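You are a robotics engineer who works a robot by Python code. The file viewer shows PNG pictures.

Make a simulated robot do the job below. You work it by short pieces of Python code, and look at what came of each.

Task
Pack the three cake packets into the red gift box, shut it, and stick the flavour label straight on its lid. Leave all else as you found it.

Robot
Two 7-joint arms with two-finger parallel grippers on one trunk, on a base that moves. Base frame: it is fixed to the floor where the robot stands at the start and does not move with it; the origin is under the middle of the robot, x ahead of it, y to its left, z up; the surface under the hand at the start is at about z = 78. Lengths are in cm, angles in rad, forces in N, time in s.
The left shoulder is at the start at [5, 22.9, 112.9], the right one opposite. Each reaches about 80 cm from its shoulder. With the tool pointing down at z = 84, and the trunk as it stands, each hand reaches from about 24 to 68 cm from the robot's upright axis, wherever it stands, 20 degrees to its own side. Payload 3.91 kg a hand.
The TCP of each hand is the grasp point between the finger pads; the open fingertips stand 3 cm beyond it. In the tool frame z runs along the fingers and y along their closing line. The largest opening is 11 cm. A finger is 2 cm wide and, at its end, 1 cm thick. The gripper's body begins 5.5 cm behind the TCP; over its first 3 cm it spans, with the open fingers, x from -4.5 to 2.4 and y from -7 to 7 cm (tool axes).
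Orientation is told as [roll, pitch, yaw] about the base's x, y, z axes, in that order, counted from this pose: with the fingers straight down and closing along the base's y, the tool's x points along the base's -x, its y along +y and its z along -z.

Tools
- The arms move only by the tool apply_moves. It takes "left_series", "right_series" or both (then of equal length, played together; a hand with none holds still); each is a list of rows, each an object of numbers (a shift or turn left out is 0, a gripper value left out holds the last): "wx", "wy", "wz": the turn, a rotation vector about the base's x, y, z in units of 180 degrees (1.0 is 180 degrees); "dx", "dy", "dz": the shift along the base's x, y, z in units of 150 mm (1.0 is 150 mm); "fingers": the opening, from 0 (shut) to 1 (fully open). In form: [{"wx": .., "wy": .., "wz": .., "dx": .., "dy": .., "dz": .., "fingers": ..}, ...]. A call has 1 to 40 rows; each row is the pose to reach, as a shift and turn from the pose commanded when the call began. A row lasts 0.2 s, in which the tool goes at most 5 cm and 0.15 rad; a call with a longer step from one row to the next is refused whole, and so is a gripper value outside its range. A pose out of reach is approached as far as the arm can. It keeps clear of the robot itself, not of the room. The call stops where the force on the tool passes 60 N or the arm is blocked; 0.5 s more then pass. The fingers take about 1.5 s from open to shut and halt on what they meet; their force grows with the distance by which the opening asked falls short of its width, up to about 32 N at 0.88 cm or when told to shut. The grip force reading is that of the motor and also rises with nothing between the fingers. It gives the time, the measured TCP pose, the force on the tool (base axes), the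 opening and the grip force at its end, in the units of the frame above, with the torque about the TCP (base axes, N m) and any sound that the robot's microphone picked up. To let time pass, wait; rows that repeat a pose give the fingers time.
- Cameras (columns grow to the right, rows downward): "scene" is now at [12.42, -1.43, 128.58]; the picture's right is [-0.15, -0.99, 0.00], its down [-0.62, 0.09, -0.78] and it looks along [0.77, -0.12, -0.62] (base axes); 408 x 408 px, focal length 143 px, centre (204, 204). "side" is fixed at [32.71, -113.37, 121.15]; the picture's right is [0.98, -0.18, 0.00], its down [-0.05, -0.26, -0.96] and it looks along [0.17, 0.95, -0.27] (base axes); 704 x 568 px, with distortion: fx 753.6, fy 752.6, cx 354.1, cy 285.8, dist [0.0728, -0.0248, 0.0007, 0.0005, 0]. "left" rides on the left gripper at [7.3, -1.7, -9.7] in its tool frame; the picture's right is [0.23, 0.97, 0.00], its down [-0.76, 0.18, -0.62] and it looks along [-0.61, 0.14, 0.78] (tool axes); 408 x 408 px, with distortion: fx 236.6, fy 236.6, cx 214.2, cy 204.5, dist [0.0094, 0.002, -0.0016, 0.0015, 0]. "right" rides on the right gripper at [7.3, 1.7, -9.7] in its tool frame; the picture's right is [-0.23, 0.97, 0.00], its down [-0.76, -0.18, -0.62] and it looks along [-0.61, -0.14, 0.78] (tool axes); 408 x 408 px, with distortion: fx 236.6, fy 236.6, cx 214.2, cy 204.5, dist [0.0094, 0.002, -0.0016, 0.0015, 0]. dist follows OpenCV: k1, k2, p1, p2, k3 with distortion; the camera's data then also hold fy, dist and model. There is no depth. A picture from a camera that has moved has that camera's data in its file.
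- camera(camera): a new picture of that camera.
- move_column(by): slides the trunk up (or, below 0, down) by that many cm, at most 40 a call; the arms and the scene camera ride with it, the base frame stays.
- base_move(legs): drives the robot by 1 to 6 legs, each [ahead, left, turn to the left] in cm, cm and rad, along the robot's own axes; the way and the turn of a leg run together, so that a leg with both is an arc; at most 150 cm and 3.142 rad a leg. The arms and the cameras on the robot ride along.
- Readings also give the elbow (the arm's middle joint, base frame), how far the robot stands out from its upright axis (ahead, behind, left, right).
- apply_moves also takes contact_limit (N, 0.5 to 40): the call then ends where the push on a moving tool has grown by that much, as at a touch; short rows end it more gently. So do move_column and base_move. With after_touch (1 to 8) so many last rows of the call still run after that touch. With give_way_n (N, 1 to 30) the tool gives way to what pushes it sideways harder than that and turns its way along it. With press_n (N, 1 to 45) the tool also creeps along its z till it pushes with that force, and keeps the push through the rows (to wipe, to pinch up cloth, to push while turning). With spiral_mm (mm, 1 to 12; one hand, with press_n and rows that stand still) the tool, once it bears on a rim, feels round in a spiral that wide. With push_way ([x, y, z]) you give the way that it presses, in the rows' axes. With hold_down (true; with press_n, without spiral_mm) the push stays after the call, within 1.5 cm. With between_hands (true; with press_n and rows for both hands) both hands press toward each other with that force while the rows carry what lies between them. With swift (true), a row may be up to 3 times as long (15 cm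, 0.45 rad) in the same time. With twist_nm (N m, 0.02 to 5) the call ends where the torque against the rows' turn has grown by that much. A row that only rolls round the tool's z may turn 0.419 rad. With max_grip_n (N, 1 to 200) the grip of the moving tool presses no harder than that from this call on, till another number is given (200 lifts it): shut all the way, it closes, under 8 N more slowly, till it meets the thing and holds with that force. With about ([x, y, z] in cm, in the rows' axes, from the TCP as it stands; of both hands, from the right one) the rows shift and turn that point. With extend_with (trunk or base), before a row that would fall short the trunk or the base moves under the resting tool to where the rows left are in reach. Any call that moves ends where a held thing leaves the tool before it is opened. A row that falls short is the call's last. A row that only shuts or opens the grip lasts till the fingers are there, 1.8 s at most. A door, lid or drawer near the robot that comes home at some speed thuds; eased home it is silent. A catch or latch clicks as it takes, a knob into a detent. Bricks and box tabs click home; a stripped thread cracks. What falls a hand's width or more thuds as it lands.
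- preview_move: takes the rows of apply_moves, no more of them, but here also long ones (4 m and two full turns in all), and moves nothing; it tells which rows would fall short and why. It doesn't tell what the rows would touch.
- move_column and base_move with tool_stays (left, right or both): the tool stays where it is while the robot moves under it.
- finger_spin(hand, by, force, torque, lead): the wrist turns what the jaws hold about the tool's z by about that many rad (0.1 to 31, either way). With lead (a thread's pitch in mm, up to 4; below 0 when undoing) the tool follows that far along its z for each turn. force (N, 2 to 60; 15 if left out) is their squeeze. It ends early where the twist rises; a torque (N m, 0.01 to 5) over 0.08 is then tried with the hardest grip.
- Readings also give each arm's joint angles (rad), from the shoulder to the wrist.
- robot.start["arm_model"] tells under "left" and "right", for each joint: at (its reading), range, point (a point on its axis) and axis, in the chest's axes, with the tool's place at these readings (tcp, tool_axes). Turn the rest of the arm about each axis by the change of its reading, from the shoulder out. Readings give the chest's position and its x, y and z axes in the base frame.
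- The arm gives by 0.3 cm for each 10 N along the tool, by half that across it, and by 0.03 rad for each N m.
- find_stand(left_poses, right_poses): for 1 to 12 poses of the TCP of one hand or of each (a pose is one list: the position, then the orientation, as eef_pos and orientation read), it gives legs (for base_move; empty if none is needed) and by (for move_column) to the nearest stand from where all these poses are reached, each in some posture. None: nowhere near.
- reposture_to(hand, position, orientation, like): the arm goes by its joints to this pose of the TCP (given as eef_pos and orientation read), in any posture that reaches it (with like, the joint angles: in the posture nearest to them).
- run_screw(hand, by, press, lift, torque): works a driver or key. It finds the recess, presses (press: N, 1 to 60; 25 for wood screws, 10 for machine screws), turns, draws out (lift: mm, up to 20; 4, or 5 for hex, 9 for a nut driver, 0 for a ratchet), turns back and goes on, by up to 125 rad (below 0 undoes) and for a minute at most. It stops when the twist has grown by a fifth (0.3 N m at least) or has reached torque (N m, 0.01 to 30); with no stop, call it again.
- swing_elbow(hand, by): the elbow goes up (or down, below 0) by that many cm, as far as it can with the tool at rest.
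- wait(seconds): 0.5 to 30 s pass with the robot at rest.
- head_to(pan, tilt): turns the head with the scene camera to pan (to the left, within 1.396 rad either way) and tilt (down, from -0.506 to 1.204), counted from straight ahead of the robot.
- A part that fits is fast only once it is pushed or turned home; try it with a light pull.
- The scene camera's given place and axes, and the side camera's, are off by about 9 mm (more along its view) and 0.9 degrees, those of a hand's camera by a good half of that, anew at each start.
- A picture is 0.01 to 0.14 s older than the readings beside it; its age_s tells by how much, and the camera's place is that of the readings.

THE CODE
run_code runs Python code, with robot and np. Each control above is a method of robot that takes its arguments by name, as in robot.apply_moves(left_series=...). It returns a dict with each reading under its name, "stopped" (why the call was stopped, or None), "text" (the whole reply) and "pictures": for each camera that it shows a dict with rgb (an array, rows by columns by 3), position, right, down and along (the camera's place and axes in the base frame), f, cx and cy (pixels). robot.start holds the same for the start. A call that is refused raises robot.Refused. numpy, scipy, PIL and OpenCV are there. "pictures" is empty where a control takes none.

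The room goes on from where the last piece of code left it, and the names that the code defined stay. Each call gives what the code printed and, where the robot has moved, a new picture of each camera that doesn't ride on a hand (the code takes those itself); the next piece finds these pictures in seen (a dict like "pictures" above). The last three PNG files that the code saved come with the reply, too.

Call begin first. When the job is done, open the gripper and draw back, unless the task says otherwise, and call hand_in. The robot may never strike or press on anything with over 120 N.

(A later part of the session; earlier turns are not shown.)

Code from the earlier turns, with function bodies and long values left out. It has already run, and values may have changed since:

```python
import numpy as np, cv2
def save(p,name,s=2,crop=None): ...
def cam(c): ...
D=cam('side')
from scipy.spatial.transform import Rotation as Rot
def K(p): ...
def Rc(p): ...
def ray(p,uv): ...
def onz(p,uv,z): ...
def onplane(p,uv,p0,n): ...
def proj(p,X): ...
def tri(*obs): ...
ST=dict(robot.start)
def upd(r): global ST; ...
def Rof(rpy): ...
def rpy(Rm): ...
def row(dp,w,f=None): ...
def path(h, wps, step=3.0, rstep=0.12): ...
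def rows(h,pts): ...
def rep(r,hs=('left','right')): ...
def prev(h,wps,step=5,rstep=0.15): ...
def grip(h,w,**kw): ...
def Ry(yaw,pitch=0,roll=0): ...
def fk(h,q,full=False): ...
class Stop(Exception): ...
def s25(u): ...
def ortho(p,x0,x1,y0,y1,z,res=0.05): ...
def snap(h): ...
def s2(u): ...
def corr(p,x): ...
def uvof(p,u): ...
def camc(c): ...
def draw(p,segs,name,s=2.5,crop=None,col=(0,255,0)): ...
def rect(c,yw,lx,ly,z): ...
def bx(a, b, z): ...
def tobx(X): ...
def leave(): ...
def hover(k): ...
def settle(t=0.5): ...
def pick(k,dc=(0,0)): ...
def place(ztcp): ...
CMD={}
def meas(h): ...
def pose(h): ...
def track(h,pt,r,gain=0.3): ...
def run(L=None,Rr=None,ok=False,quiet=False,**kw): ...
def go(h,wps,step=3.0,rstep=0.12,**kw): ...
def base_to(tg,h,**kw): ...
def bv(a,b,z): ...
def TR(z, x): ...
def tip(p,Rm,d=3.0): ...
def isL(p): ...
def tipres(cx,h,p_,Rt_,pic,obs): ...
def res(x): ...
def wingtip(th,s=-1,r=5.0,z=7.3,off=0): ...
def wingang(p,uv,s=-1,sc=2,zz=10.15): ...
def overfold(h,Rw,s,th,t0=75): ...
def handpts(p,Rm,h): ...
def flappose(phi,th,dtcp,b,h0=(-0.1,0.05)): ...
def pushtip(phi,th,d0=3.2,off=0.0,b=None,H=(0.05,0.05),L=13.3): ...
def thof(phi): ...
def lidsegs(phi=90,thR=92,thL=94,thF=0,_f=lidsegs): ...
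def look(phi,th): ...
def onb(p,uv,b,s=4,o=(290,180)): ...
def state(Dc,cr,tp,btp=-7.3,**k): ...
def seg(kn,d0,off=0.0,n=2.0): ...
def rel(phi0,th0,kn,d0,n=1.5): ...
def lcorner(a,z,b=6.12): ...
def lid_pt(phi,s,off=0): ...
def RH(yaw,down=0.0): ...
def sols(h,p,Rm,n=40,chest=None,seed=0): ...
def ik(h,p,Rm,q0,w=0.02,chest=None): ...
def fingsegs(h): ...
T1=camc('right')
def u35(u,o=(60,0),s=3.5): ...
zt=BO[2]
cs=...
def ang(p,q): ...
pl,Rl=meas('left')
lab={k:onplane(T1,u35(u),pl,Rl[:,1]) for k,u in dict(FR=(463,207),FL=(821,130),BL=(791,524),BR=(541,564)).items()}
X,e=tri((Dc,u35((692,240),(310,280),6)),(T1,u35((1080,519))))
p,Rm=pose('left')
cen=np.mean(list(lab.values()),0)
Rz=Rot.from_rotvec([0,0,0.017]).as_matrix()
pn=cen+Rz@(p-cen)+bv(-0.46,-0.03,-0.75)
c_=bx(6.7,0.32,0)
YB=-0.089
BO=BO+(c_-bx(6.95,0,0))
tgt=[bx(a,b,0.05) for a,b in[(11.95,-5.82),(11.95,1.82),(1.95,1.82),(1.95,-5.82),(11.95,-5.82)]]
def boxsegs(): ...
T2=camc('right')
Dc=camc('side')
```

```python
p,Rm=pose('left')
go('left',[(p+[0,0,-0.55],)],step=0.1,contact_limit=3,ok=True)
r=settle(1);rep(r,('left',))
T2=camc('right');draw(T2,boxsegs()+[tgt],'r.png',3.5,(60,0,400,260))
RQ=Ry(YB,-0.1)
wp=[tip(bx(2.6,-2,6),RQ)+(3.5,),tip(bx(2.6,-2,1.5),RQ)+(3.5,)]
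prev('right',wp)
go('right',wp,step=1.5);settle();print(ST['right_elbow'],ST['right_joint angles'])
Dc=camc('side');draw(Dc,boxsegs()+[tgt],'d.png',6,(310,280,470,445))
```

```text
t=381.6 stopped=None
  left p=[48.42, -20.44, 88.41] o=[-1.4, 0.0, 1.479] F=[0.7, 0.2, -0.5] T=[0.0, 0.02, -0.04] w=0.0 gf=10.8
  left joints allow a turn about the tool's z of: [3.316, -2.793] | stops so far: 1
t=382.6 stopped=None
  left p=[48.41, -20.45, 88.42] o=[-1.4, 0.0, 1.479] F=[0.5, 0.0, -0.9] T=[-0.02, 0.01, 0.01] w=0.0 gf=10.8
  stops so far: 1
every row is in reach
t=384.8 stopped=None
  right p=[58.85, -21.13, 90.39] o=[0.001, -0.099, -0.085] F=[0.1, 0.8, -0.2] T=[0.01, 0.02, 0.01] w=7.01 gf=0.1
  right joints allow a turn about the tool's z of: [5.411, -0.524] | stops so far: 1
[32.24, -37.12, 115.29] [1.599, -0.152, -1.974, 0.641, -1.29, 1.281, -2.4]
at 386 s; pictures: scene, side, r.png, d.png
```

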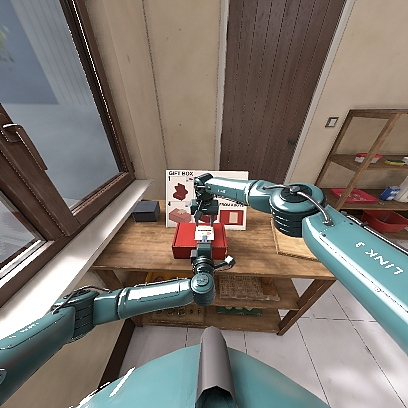

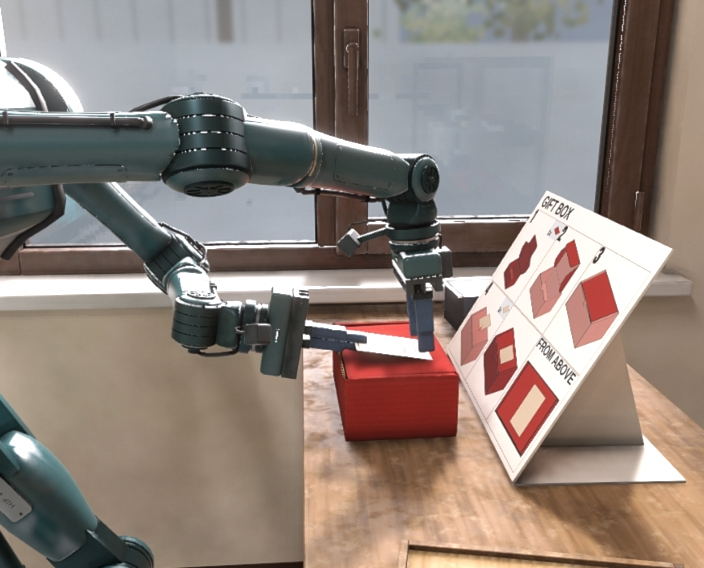

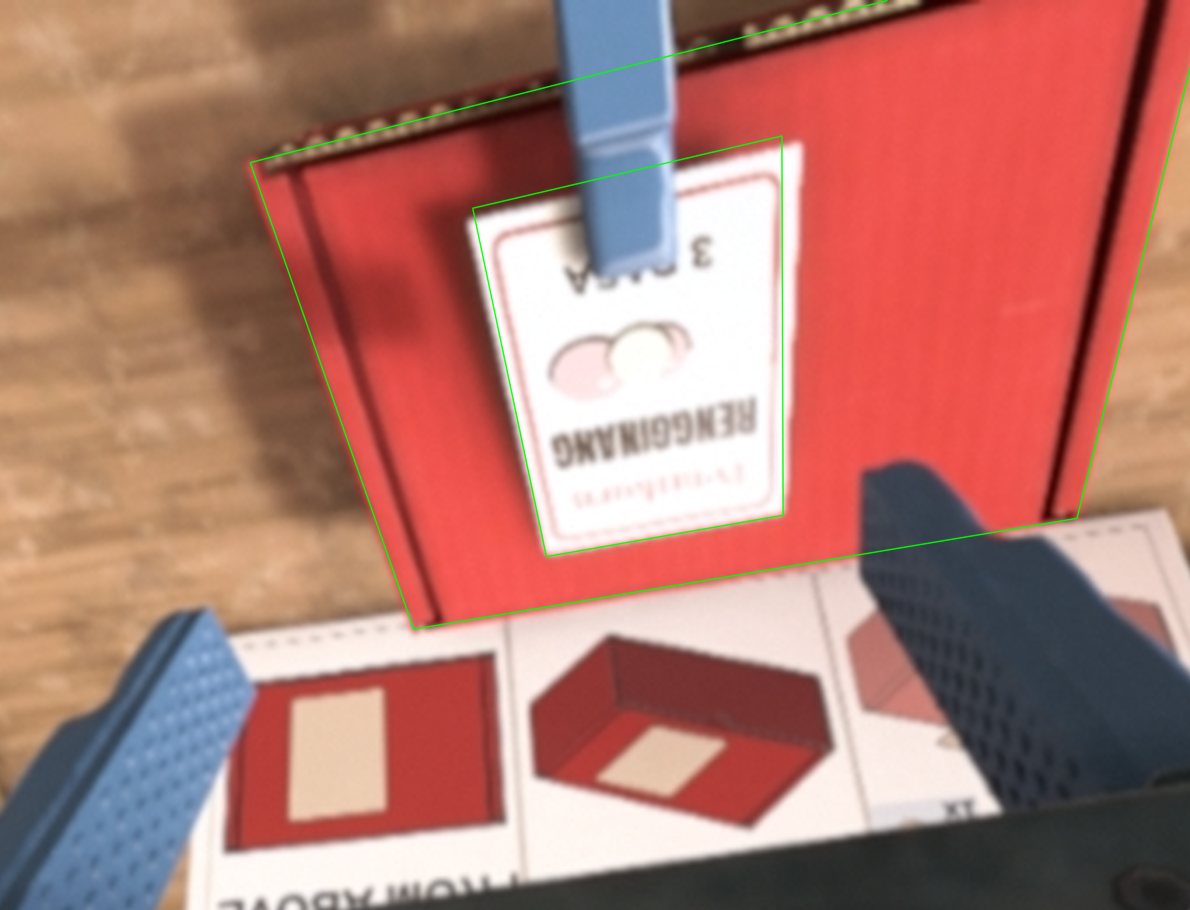

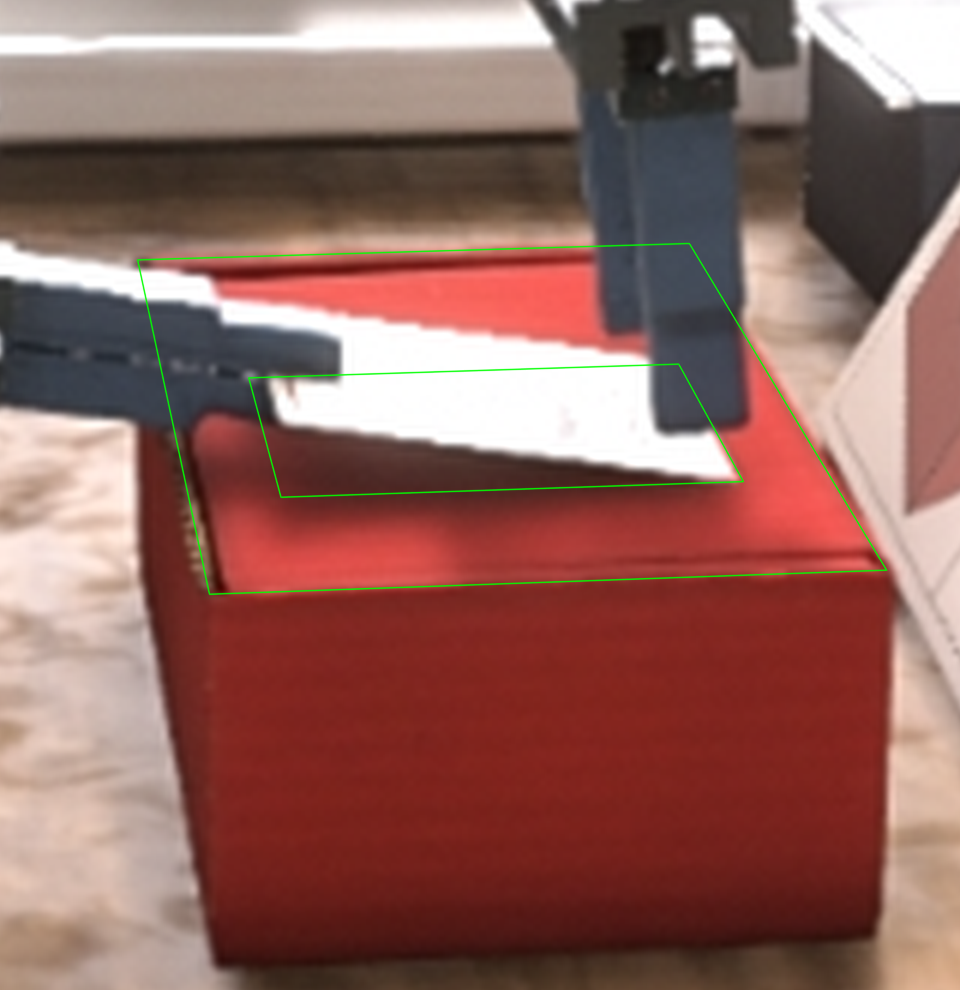

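```python
grip('right',3.5,max_grip_n=200);r=settle(1);rep(r,('right',))
go('right',[tip(bx(2.5,-2,0.9),RQ)],step=0.3,contact_limit=3,ok=True)
r=upd(robot.apply_moves(right_series=[dict(dz=0)]*6,press_n=3.5,hold_down=True));CMD.pop('right',None);rep(r)
r=settle(1);rep(r);print(tobx(meas('right')[0]+3*RQ[:,2]))
Dc=camc('side');draw(Dc,boxsegs()+[tgt],'d.png',6,(310,280,470,445))
draw(camc('right'),[tgt],'r.png',2)
```

```text
t=386.6 stopped=None
  right p=[58.81, -21.13, 90.36] o=[0.001, -0.099, -0.085] F=[-0.1, 0.2, -0.4] T=[0.02, 0.0, -0.01] w=3.53 gf=0.1
  right joints allow a turn about the tool's z of: [5.411, -0.524] | stops so far: 1
t=387.6 stopped=None
  right p=[58.81, -21.13, 90.36] o=[0.001, -0.099, -0.085] F=[-0.3, 0.1, 0.5] T=[-0.03, -0.01, 0.01] w=3.53 gf=0.0
  stops so far: 1
t=388.4 stopped=None
  right p=[58.79, -21.14, 89.93] o=[0.0, -0.098, -0.086] F=[-0.5, 0.2, 0.7] T=[-0.02, 0.0, -0.01] w=3.53 gf=0.1
  right joints allow a turn about the tool's z of: [5.411, -0.524] | stops so far: 1
t=389.8 stopped=None
  left p=[48.41, -20.45, 88.41] o=[-1.4, 0.0, 1.481] F=[-0.7, 0.3, -1.4] T=[0.01, 0.02, 0.0] w=0.0 gf=11.0
  right p=[58.89, -21.15, 89.76] o=[0.002, -0.1, -0.085] F=[-1.0, -0.4, 3.9] T=[-0.01, 0.04, 0.0] w=3.53 gf=0.0
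  right joints allow a turn about the tool's z of: [5.411, -0.524] | stops so far: 1
t=390.8 stopped=None
  left p=[48.41, -20.45, 88.41] o=[-1.4, 0.0, 1.481] F=[0.5, 0.5, -0.4] T=[-0.01, 0.03, -0.02] w=0.0 gf=11.1
  right p=[58.89, -21.15, 89.77] o=[0.002, -0.1, -0.085] F=[-0.5, 0.6, 3.8] T=[0.02, 0.06, -0.01] w=3.53 gf=0.0
  stops so far: 1
[ 2.375 -1.984  0.685]
at 391 s; pictures: scene, side, d.png, r.png
```

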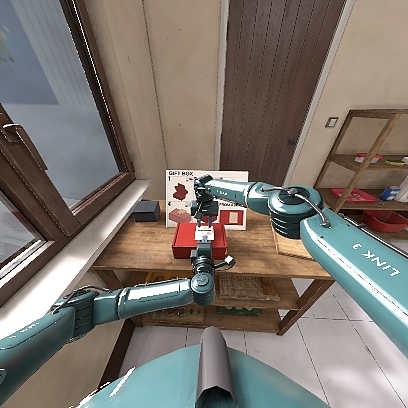

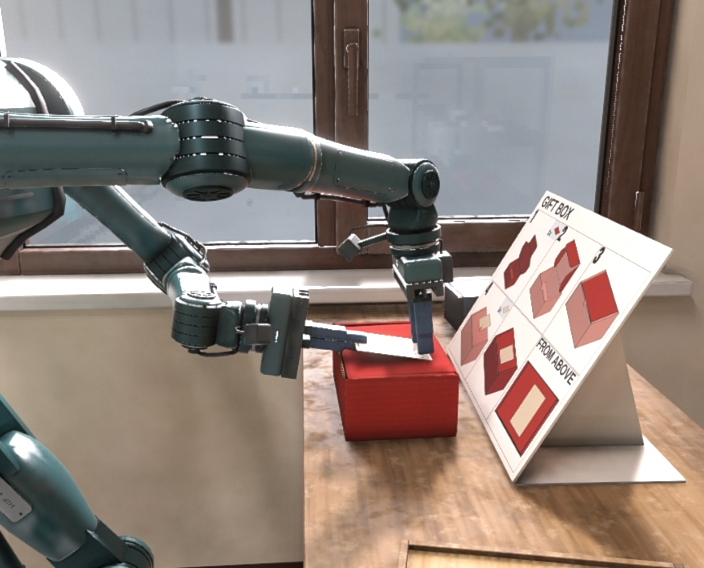

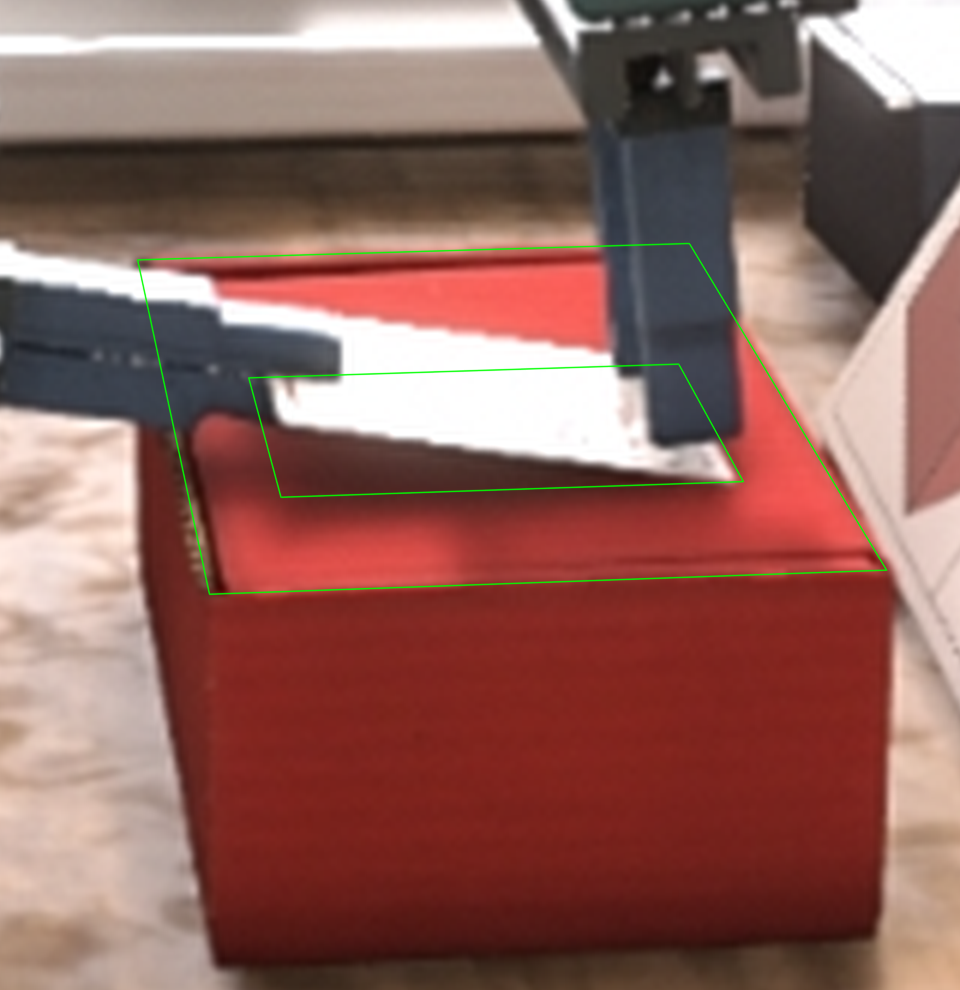

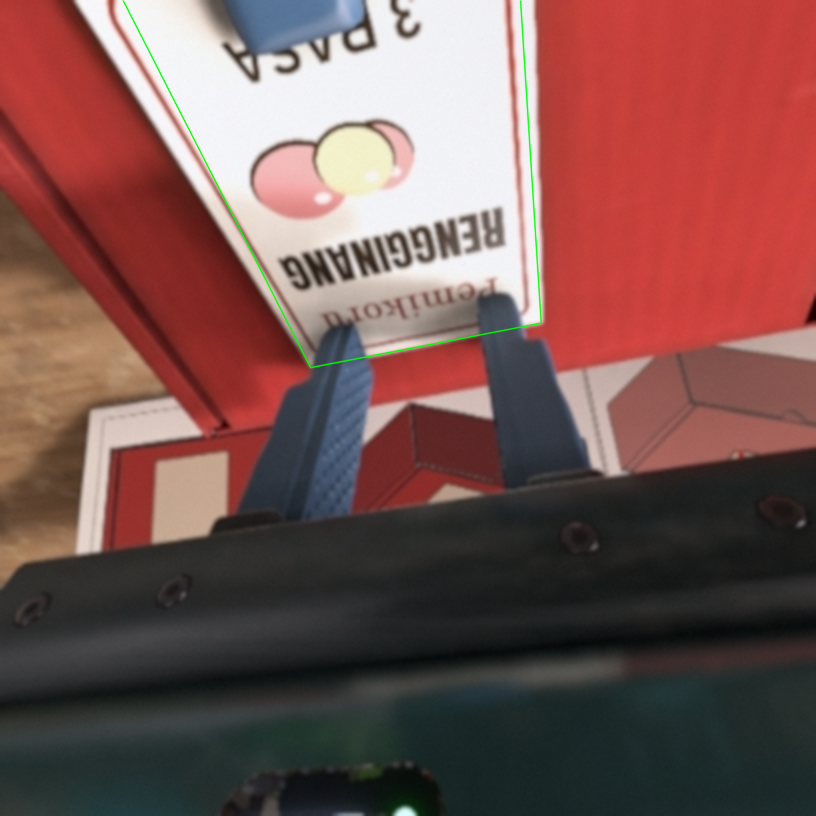

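```python
grip('left',0.7);r=settle(1);rep(r)
p,Rm=pose('left')
go('left',[(p+bv(1.0,0,-0.05),),(p+bv(2.2,0,-0.05),)],step=0.12)
r=settle(1.5);rep(r)
Dc=camc('side');draw(Dc,boxsegs()+[tgt],'d.png',6,(310,280,470,445))
draw(camc('right'),[tgt],'r.png',2)
```

```text
t=391.4 stopped=None
  left p=[48.4, -20.45, 88.43] o=[-1.4, 0.0, 1.481] F=[0.2, -0.4, -0.3] T=[0.0, 0.0, -0.02] w=0.8 gf=0.2
  left joints allow a turn about the tool's z of: [3.316, -2.793] | stops so far: 1
t=392.4 stopped=None
  left p=[48.4, -20.44, 88.42] o=[-1.4, 0.0, 1.481] F=[0.1, 0.4, 0.7] T=[0.01, 0.02, 0.0] w=0.8 gf=0.6
  right p=[58.68, -21.19, 89.65] o=[0.002, -0.1, -0.085] F=[-0.4, 0.1, 3.9] T=[0.03, 0.05, 0.0] w=3.53 gf=0.1
  stops so far: 1
t=396.5 stopped=None
  left p=[46.33, -20.32, 88.24] o=[-1.401, 0.0, 1.481] F=[-0.9, 0.3, -1.1] T=[-0.01, 0.01, 0.02] w=0.79 gf=0.1
  left joints allow a turn about the tool's z of: [3.316, -2.967] | stops so far: 1
t=398.1 stopped=None
  left p=[46.32, -20.33, 88.23] o=[-1.397, 0.0, 1.479] F=[0.1, -0.8, 0.1] T=[0.01, -0.04, -0.01] w=0.79 gf=0.1
  right p=[58.82, -21.24, 89.33] o=[0.002, -0.1, -0.085] F=[-0.5, 0.2, 4.6] T=[0.03, 0.0, 0.02] w=3.53 gf=0.1
  stops so far: 1
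at 398 s; pictures: scene, side, d.png, r.png
```

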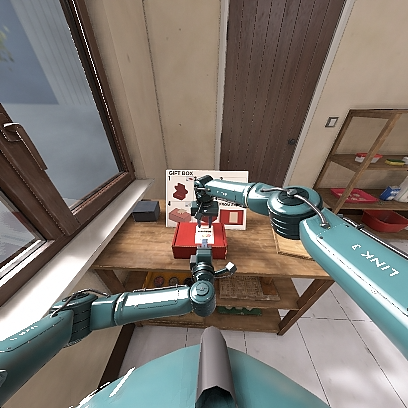

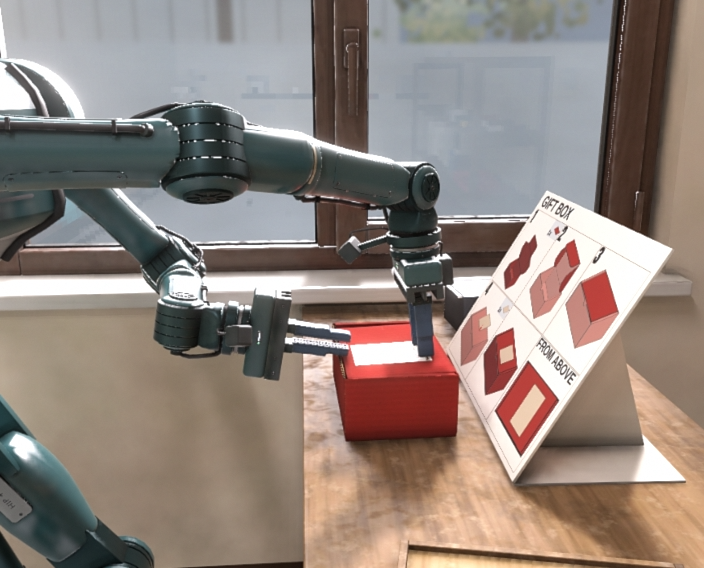

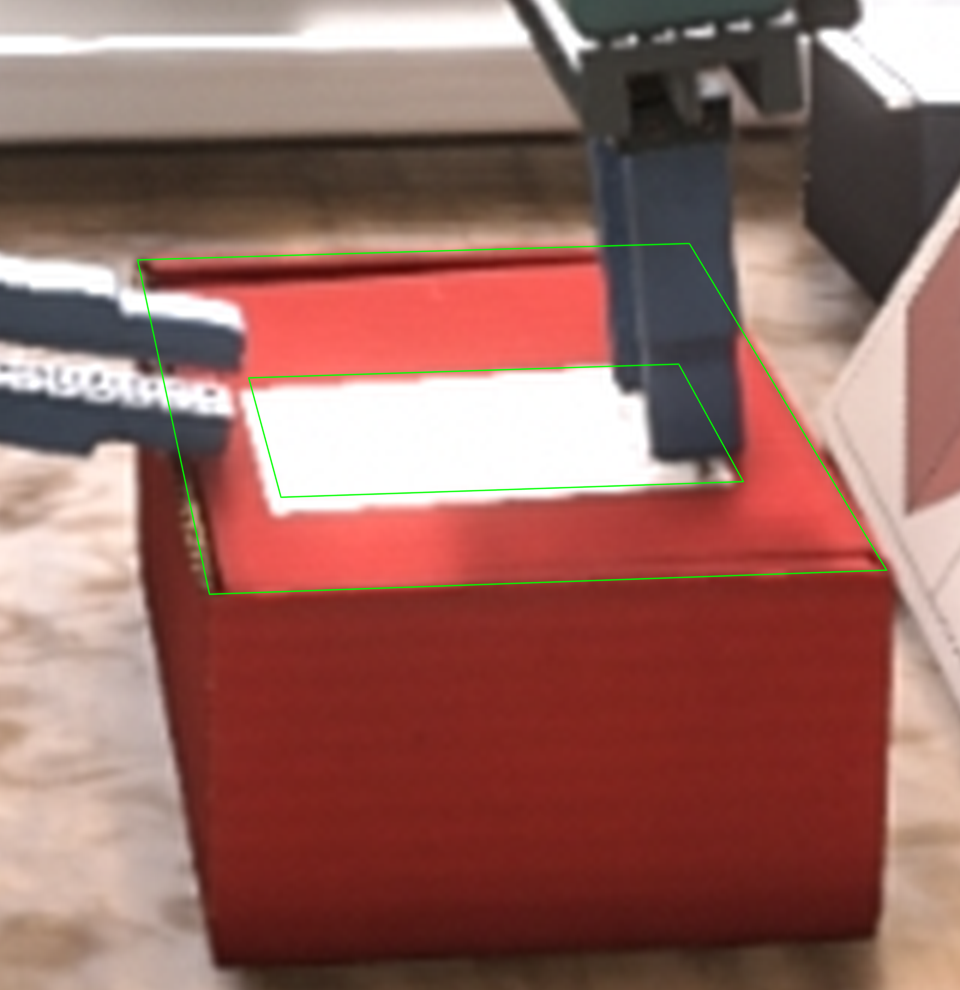

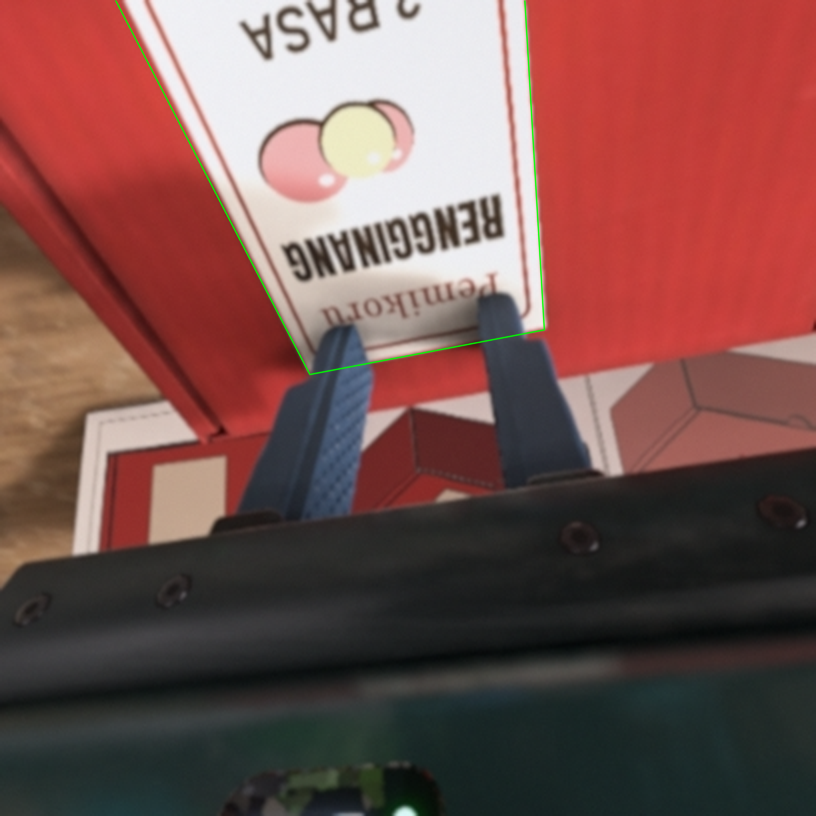

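```python
p,Rm=pose('left')
go('left',[(p+bv(3,0,2),),(p+bv(4,12,8),)],step=2,quiet=True)
def press(n=8,rows_=7):
    r=upd(robot.apply_moves(right_series=[dict(dz=0)]*rows_,press_n=n));CMD.pop('right',None)
    print(tobx(meas('right')[0]+3*RQ[:,2]).round(2),r['right_ft_force'],r['stopped'],[l for l in r['text'].split('\n') if 'sound' in l or 'heard' in l or 'click' in l])
    if r['stopped']: raise Stop()
press()
for a_ in (4.6,6.9,9.0,10.6):
    q=tobx(meas('right')[0]+3*RQ[:,2])
    go('right',[tip(bx(q[0],-2,1.2),RQ),tip(bx(a_,-2,1.2),RQ),tip(bx(a_,-2,0.5),RQ)],step=0.8,quiet=True)
    press(rows_=9)
go('right',[tip(bx(10.6,-2,2),RQ)],step=0.5,quiet=True)
Dc=camc('side');draw(Dc,boxsegs()+[tgt],'d.png',6,(310,280,470,445))
```

```text
[ 2.44 -2.08  0.22] [-0.7, -0.7, 7.5] None []
[ 4.52 -1.96  0.21] [-0.8, -0.6, 9.2] None []
[ 6.95 -1.96  0.16] [-2.5, -0.3, 7.4] None []
[ 8.88 -1.9   0.11] [-0.7, -1.3, 7.4] None []
[10.72 -2.09 -0.04] [-0.8, -0.7, 8.5] None []
at 418 s; pictures: scene, side, d.png
```

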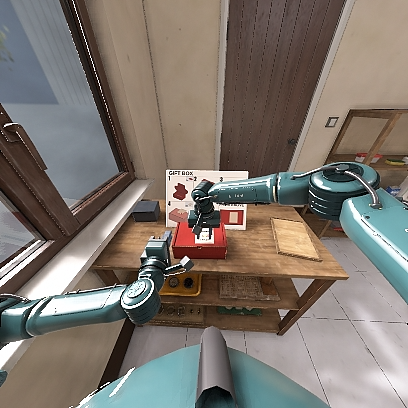

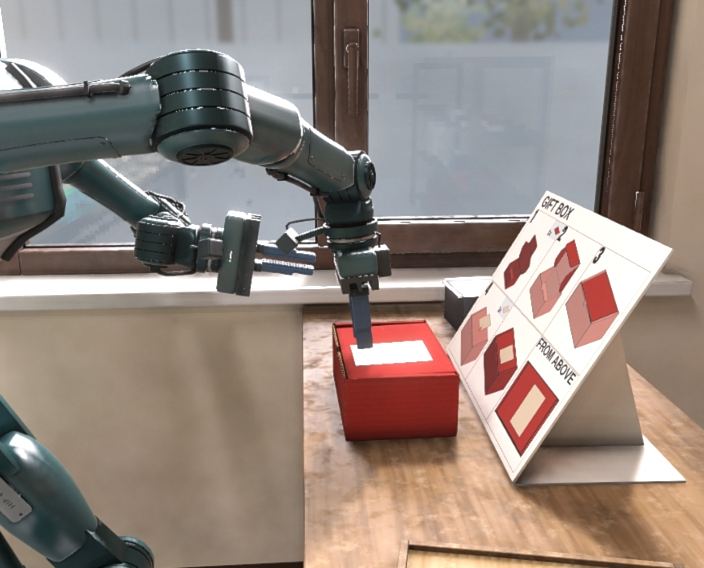

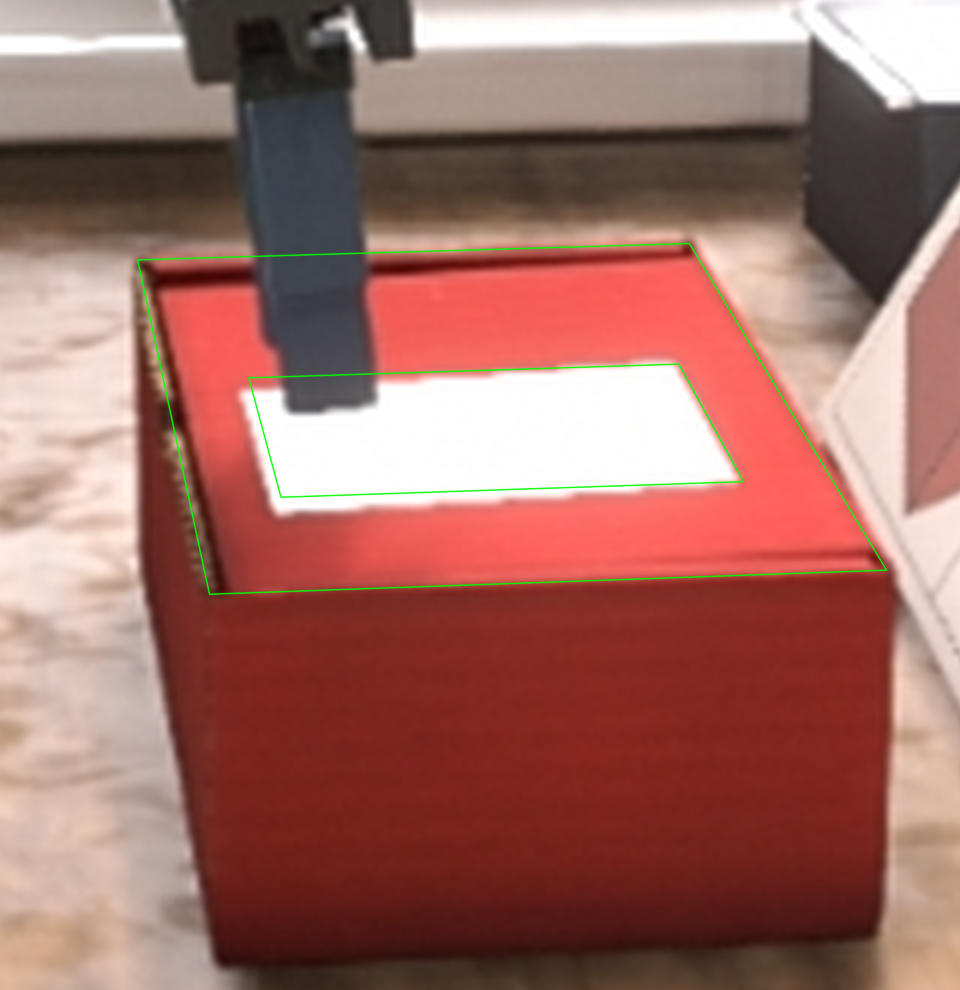

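```python
grip('right',5.2)
for a_ in (10.6,6.6,2.4):
    go('right',[tip(bx(a_,-2,1.2),RQ),tip(bx(a_,-2,0.5),RQ)],step=1.5,quiet=True)
    press(rows_=9)
    go('right',[tip(bx(a_,-2,1.2),RQ)],step=0.5,quiet=True)
grip('right',0,max_grip_n=10);settle(1)
for a_ in (2.6,10.4,6.5):
    go('right',[tip(bx(a_,-2,1.2),RQ),tip(bx(a_,-2,0.5),RQ)],step=1.5,quiet=True)
    press(10,rows_=10)
    if a_!=6.5: go('right',[tip(bx(a_,-2,1.2),RQ)],step=0.5,quiet=True)
press(2,rows_=8)
A0=camc('side')
d=bv(0.5,0,0)
r=upd(robot.apply_moves(right_series=[row(d*(i+1)/8,[0,0,0]) for i in range(8)]+[row(d,[0,0,0])]*2,press_n=2));CMD.pop('right',None);rep(r,('right',))
A1=camc('side')
save(np.vstack([A0['rgb'][310:390,320:470],A1['rgb'][310:390,320:470]]),'d.png',6)
```

```text
t=419.0 stopped=None
  right p=[50.74, -20.36, 90.86] o=[0.001, -0.104, -0.086] F=[-0.1, 0.0, -0.3] T=[0.01, -0.01, 0.02] w=5.2 gf=0.1
  right joints allow a turn about the tool's z of: [5.236, -0.873] | stops so far: 1
[10.51 -2.03 -0.02] [-1.3, -0.8, 8.0] None []
[ 6.57 -2.01  0.2 ] [-1.6, -0.4, 7.9] None []
[ 2.33 -1.94  0.15] [-1.6, 0.2, 7.7] None []
t=434.8 stopped=None
  right p=[58.84, -21.14, 90.02] o=[-0.004, -0.101, -0.086] F=[-0.2, -0.6, 0.1] T=[-0.02, -0.02, 0.02] w=0.0 gf=17.3
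  right joints allow a turn about the tool's z of: [5.411, -0.524] | stops so far: 1
[ 2.66 -1.9   0.14] [-0.3, 0.2, 9.3] None []
[10.34 -1.87  0.01] [-2.7, -0.7, 9.9] None []
[ 6.56 -2.2   0.15] [-0.8, -1.0, 9.3] None []
[ 6.56 -2.2   0.18] [-0.1, 0.1, 2.6] None []
t=452.3 stopped=None
  right p=[54.4, -20.83, 89.17] o=[-0.003, -0.099, -0.086] F=[0.6, -0.8, 2.5] T=[0.0, -0.02, 0.0] w=0.0 gf=16.6
  right joints allow a turn about the tool's z of: [5.236, -0.698] | stops so far: 1
at 452 s; pictures: scene, side, d.png
```

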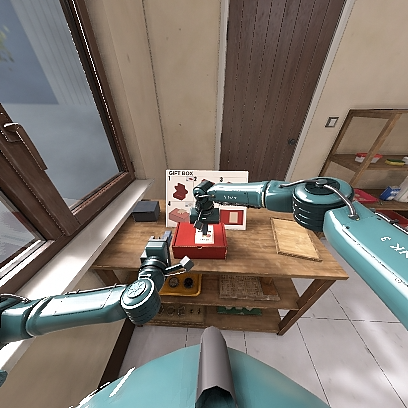

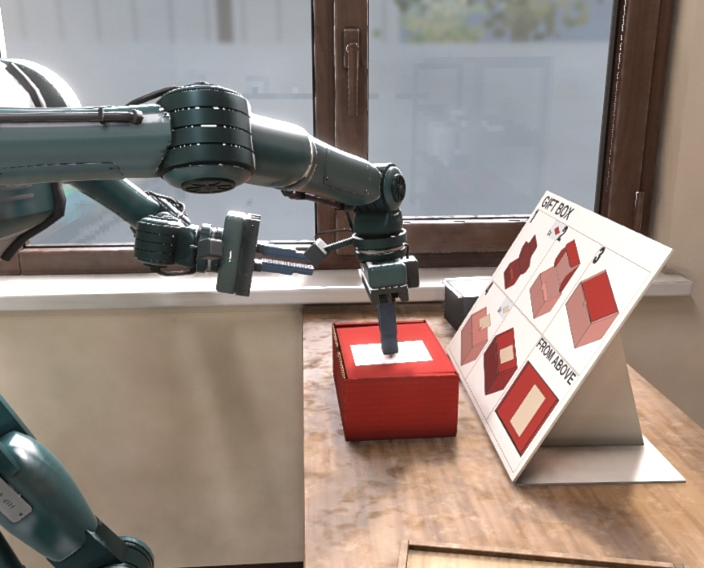

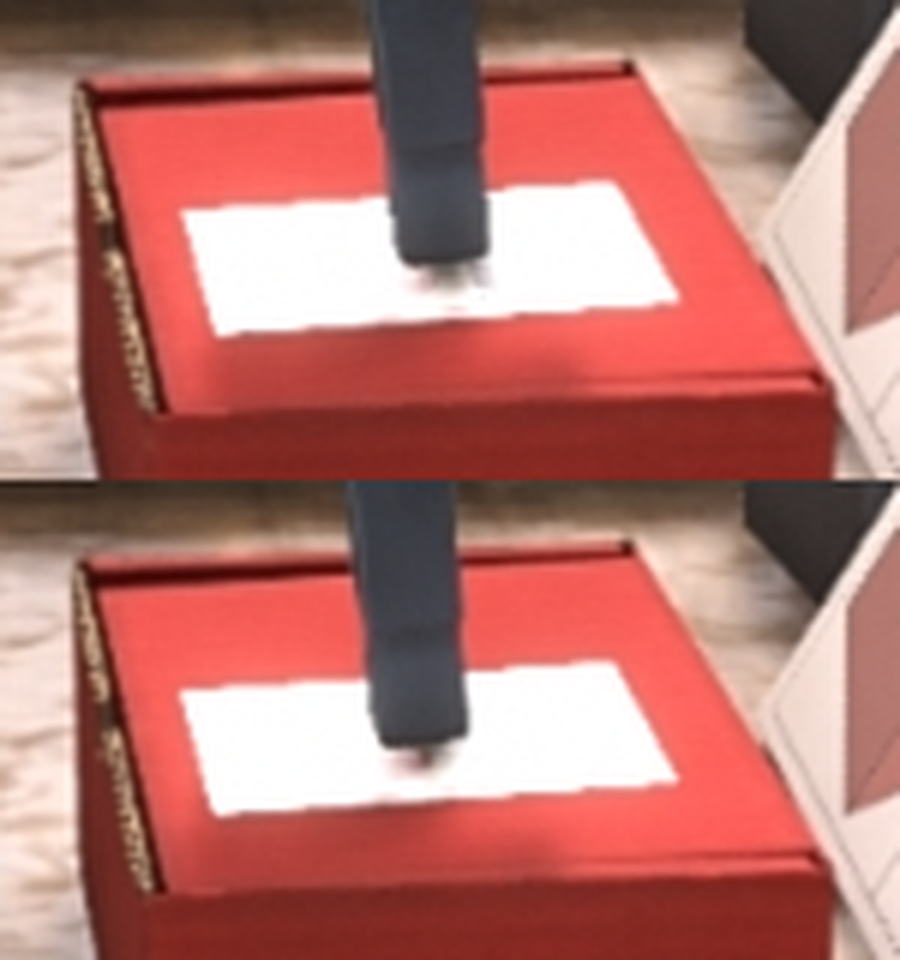

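```python
go('right',[tip(bx(7,-2,3),RQ)],step=0.7,quiet=True)
grip('right',11,max_grip_n=200)
go('right',[(bx(9.5,-2.5,17),Ry(YB,-0.03),11)],quiet=True)
settle(8)
T3=camc('right')
xs=np.arange(-2,16,0.025);ys=np.arange(13,-13,-0.025)
A_,B_=np.meshgrid(xs,ys,indexing='ij')
Pw=BO+A_.reshape(-1,1)*bv(1,0,0)+B_.reshape(-1,1)*bv(0,1,0)
uv=proj(T3,Pw).reshape(A_.shape+(2,)).astype(np.float32)
O=cv2.remap(T3['rgb'],uv[...,0],uv[...,1],cv2.INTER_CUBIC)
m=((O[...,1]>170)&(O[...,2]>160)).astype(np.uint8);m[:120]=0;m[600:]=0;m[:,:380]=0;m[:,820:]=0
cn=max(cv2.findContours(m,cv2.RETR_EXTERNAL,cv2.CHAIN_APPROX_NONE)[0],key=cv2.contourArea)
(cx,cy),(w,h),an=cv2.minAreaRect(cn);print('label centre a,b',-2+cy*0.025,13-cx*0.025,'size',w*0.025,h*0.025,'angle',an)
save(O,'top.png',1)
save(camc('side'),'d.png',6,(310,280,470,445))
```

```text
t=455.5 stopped=None
  right p=[54.22, -20.77, 92.08] o=[-0.002, -0.101, -0.093] F=[0.0, -0.9, -0.9] T=[0.03, 0.0, 0.0] w=11.01 gf=0.0
  right joints allow a turn about the tool's z of: [5.411, -0.698] | stops so far: 1
label centre a,b 6.887498474121093 -2.137500000000001 size 7.7749984741210945 10.274998474121094 angle 0.0
at 465 s; pictures: scene, side, top.png, d.png
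```

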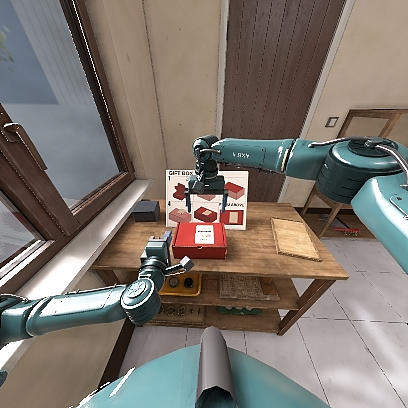

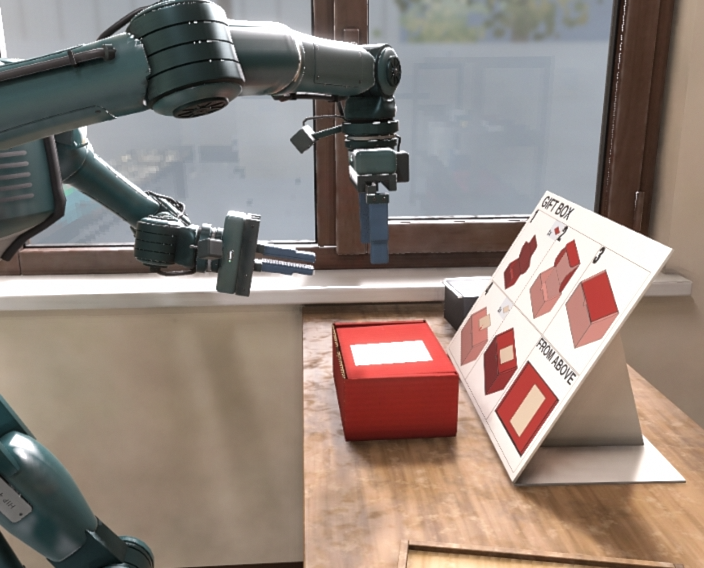

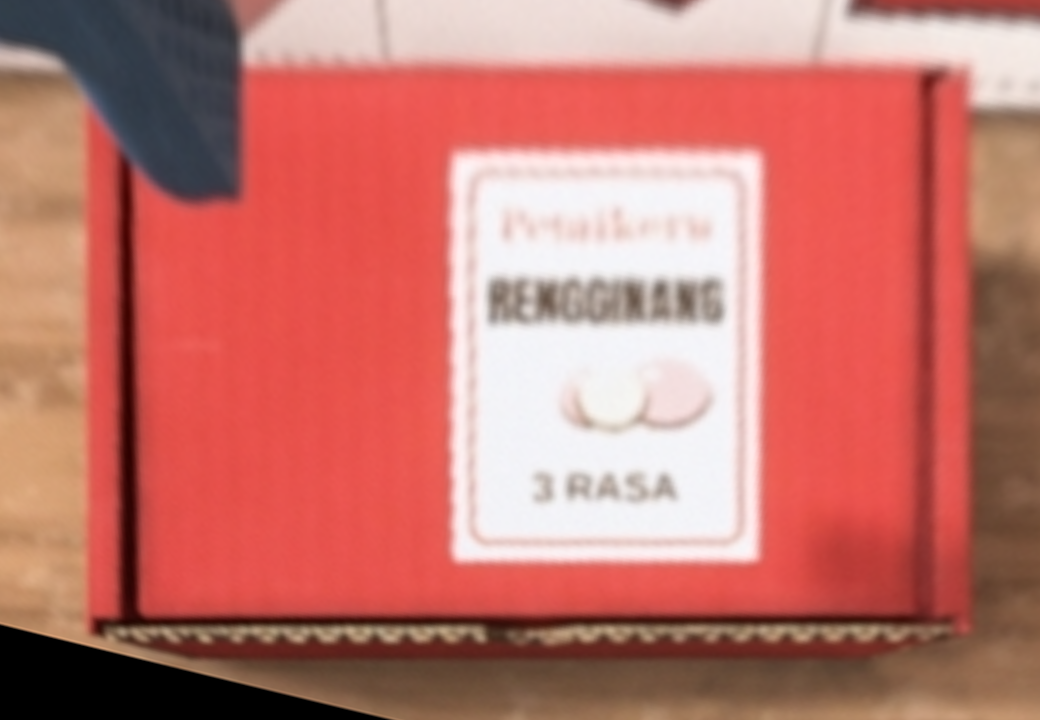

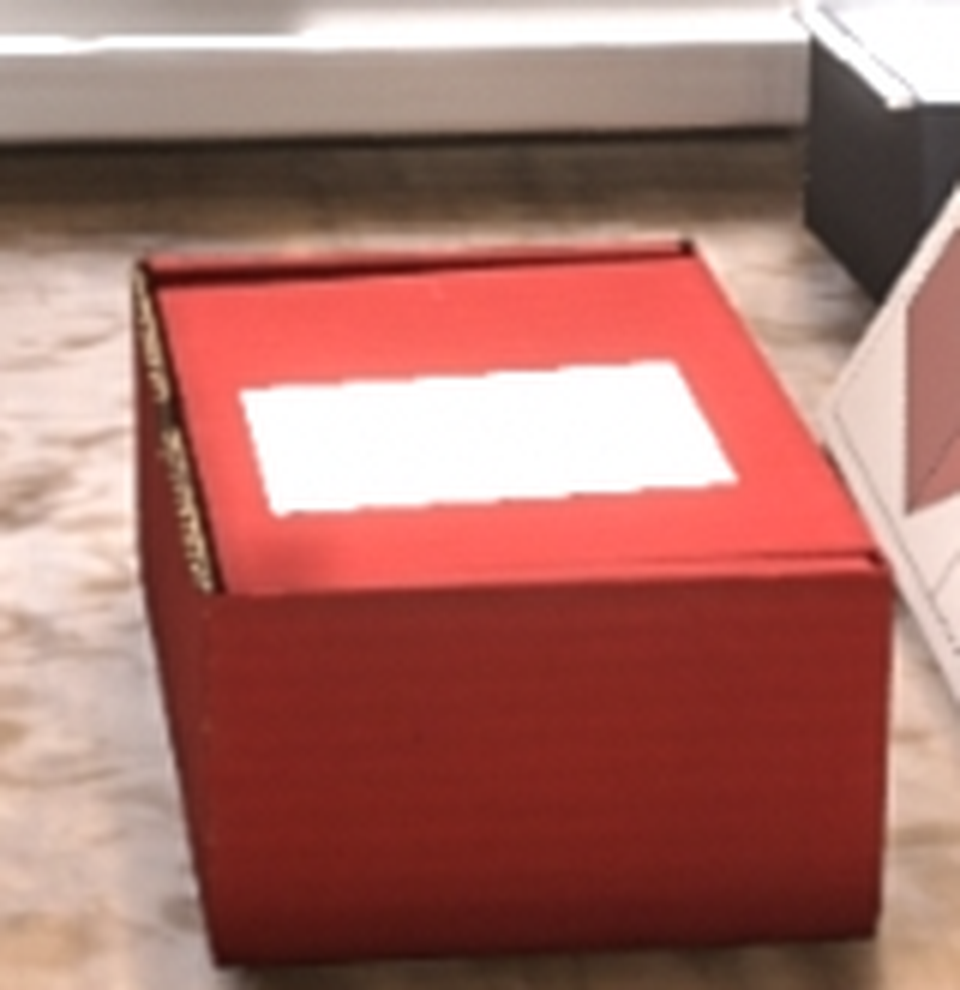

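```python
go('right',[(bx(18,-24,19),Ry(YB,-0.2),11)],quiet=True)
p,Rm=pose('left')
go('left',[(p+bv(0,8,6),None,11)],quiet=True)
grip('left',11,max_grip_n=200)
r=settle(10);rep(r);print(r['left_elbow'],r['stands out'])
save(cam('scene'),'s.png',4,(90,150,360,300))
save(np.hstack([D['rgb'][170:568,290:704],cam('side')['rgb'][170:568,290:704]]),'d.png',1.6)
```

```text
t=468.3 stopped=None
  left p=[44.08, -1.49, 100.82] o=[-1.402, 0.002, 1.478] F=[-0.3, 0.0, 0.1] T=[0.02, -0.02, -0.01] w=9.65 gf=1.1
  left hand out of reach, approached as far as the arm can: row 4 (row 4: joint 4 at its end (1 is at the shoulder); short by 2.1 cm and 0.0 rad) | left joints allow a turn about the tool's z of: [3.316, -4.189] | stops so far: 1
Traceback (most recent call last):
  File "code80", line 3, in <module>
    go('left',[(p+bv(0,8,6),None,11)],quiet=True)
    ~~^^^^^^^^^^^^^^^^^^^^^^^^^^^^^^^^^^^^^^^^^^^
  File "code31", line 23, in go
    return run(L=pts,**kw) if h=='left' else run(Rr=pts,**kw)
           ~~~^^^^^^^^^^^^
  File "code31", line 19, in run
    if bad and not ok: raise Stop('stopped')
                       ^^^^^^^^^^^^^^^^^^^^^
Stop: stopped
at 468 s; pictures: scene, side
```

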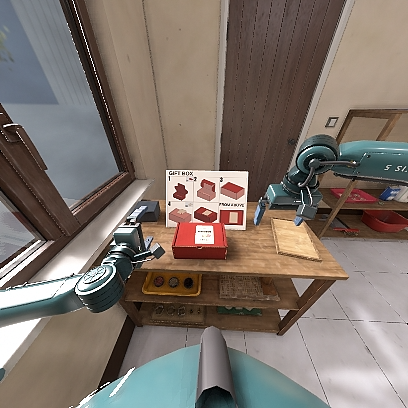

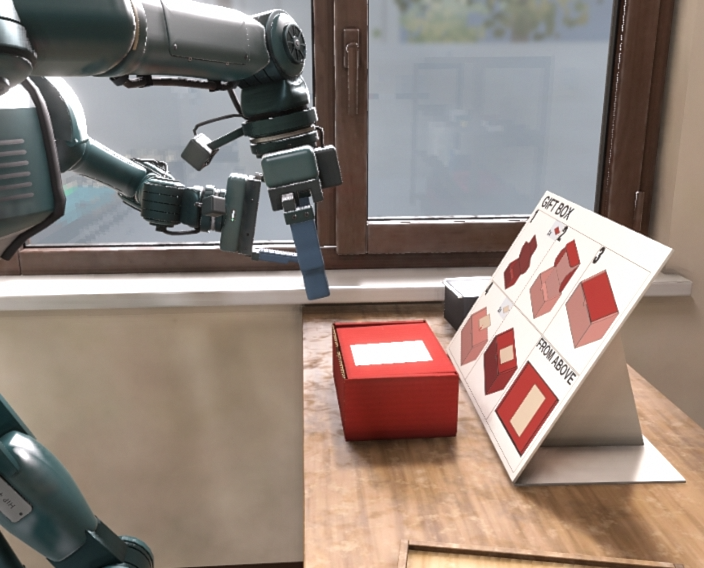

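```python
grip('left',11,max_grip_n=200)
r=settle(10);rep(r);print(r['left_elbow'],r['stands out'])
save(cam('scene'),'s.png',4,(90,150,360,300))
save(np.hstack([D['rgb'][170:568,290:704],cam('side')['rgb'][170:568,290:704]]),'d.png',1.6)
```

```text
t=468.6 stopped=None
  left p=[44.07, -1.49, 100.81] o=[-1.404, 0.0, 1.478] F=[0.1, -0.8, -0.2] T=[0.0, 0.03, -0.05] w=11.0 gf=0.0
  left joints allow a turn about the tool's z of: [3.316, -4.189] | stops so far: 1
t=478.6 stopped=None
  left p=[44.07, -1.5, 100.79] o=[-1.402, 0.0, 1.478] F=[0.1, 0.4, 0.2] T=[-0.02, 0.03, 0.02] w=11.0 gf=0.1
  right p=[41.66, -41.67, 105.18] o=[-0.002, -0.2, -0.089] F=[0.7, 0.0, -0.3] T=[-0.03, 0.0, 0.01] w=11.01 gf=0.0
  stops so far: 1
[20.69, 29.7, 102.33] [48.6, 29.5, 55.1, 51.6]
at 479 s; pictures: scene, side, s.png, d.png
```

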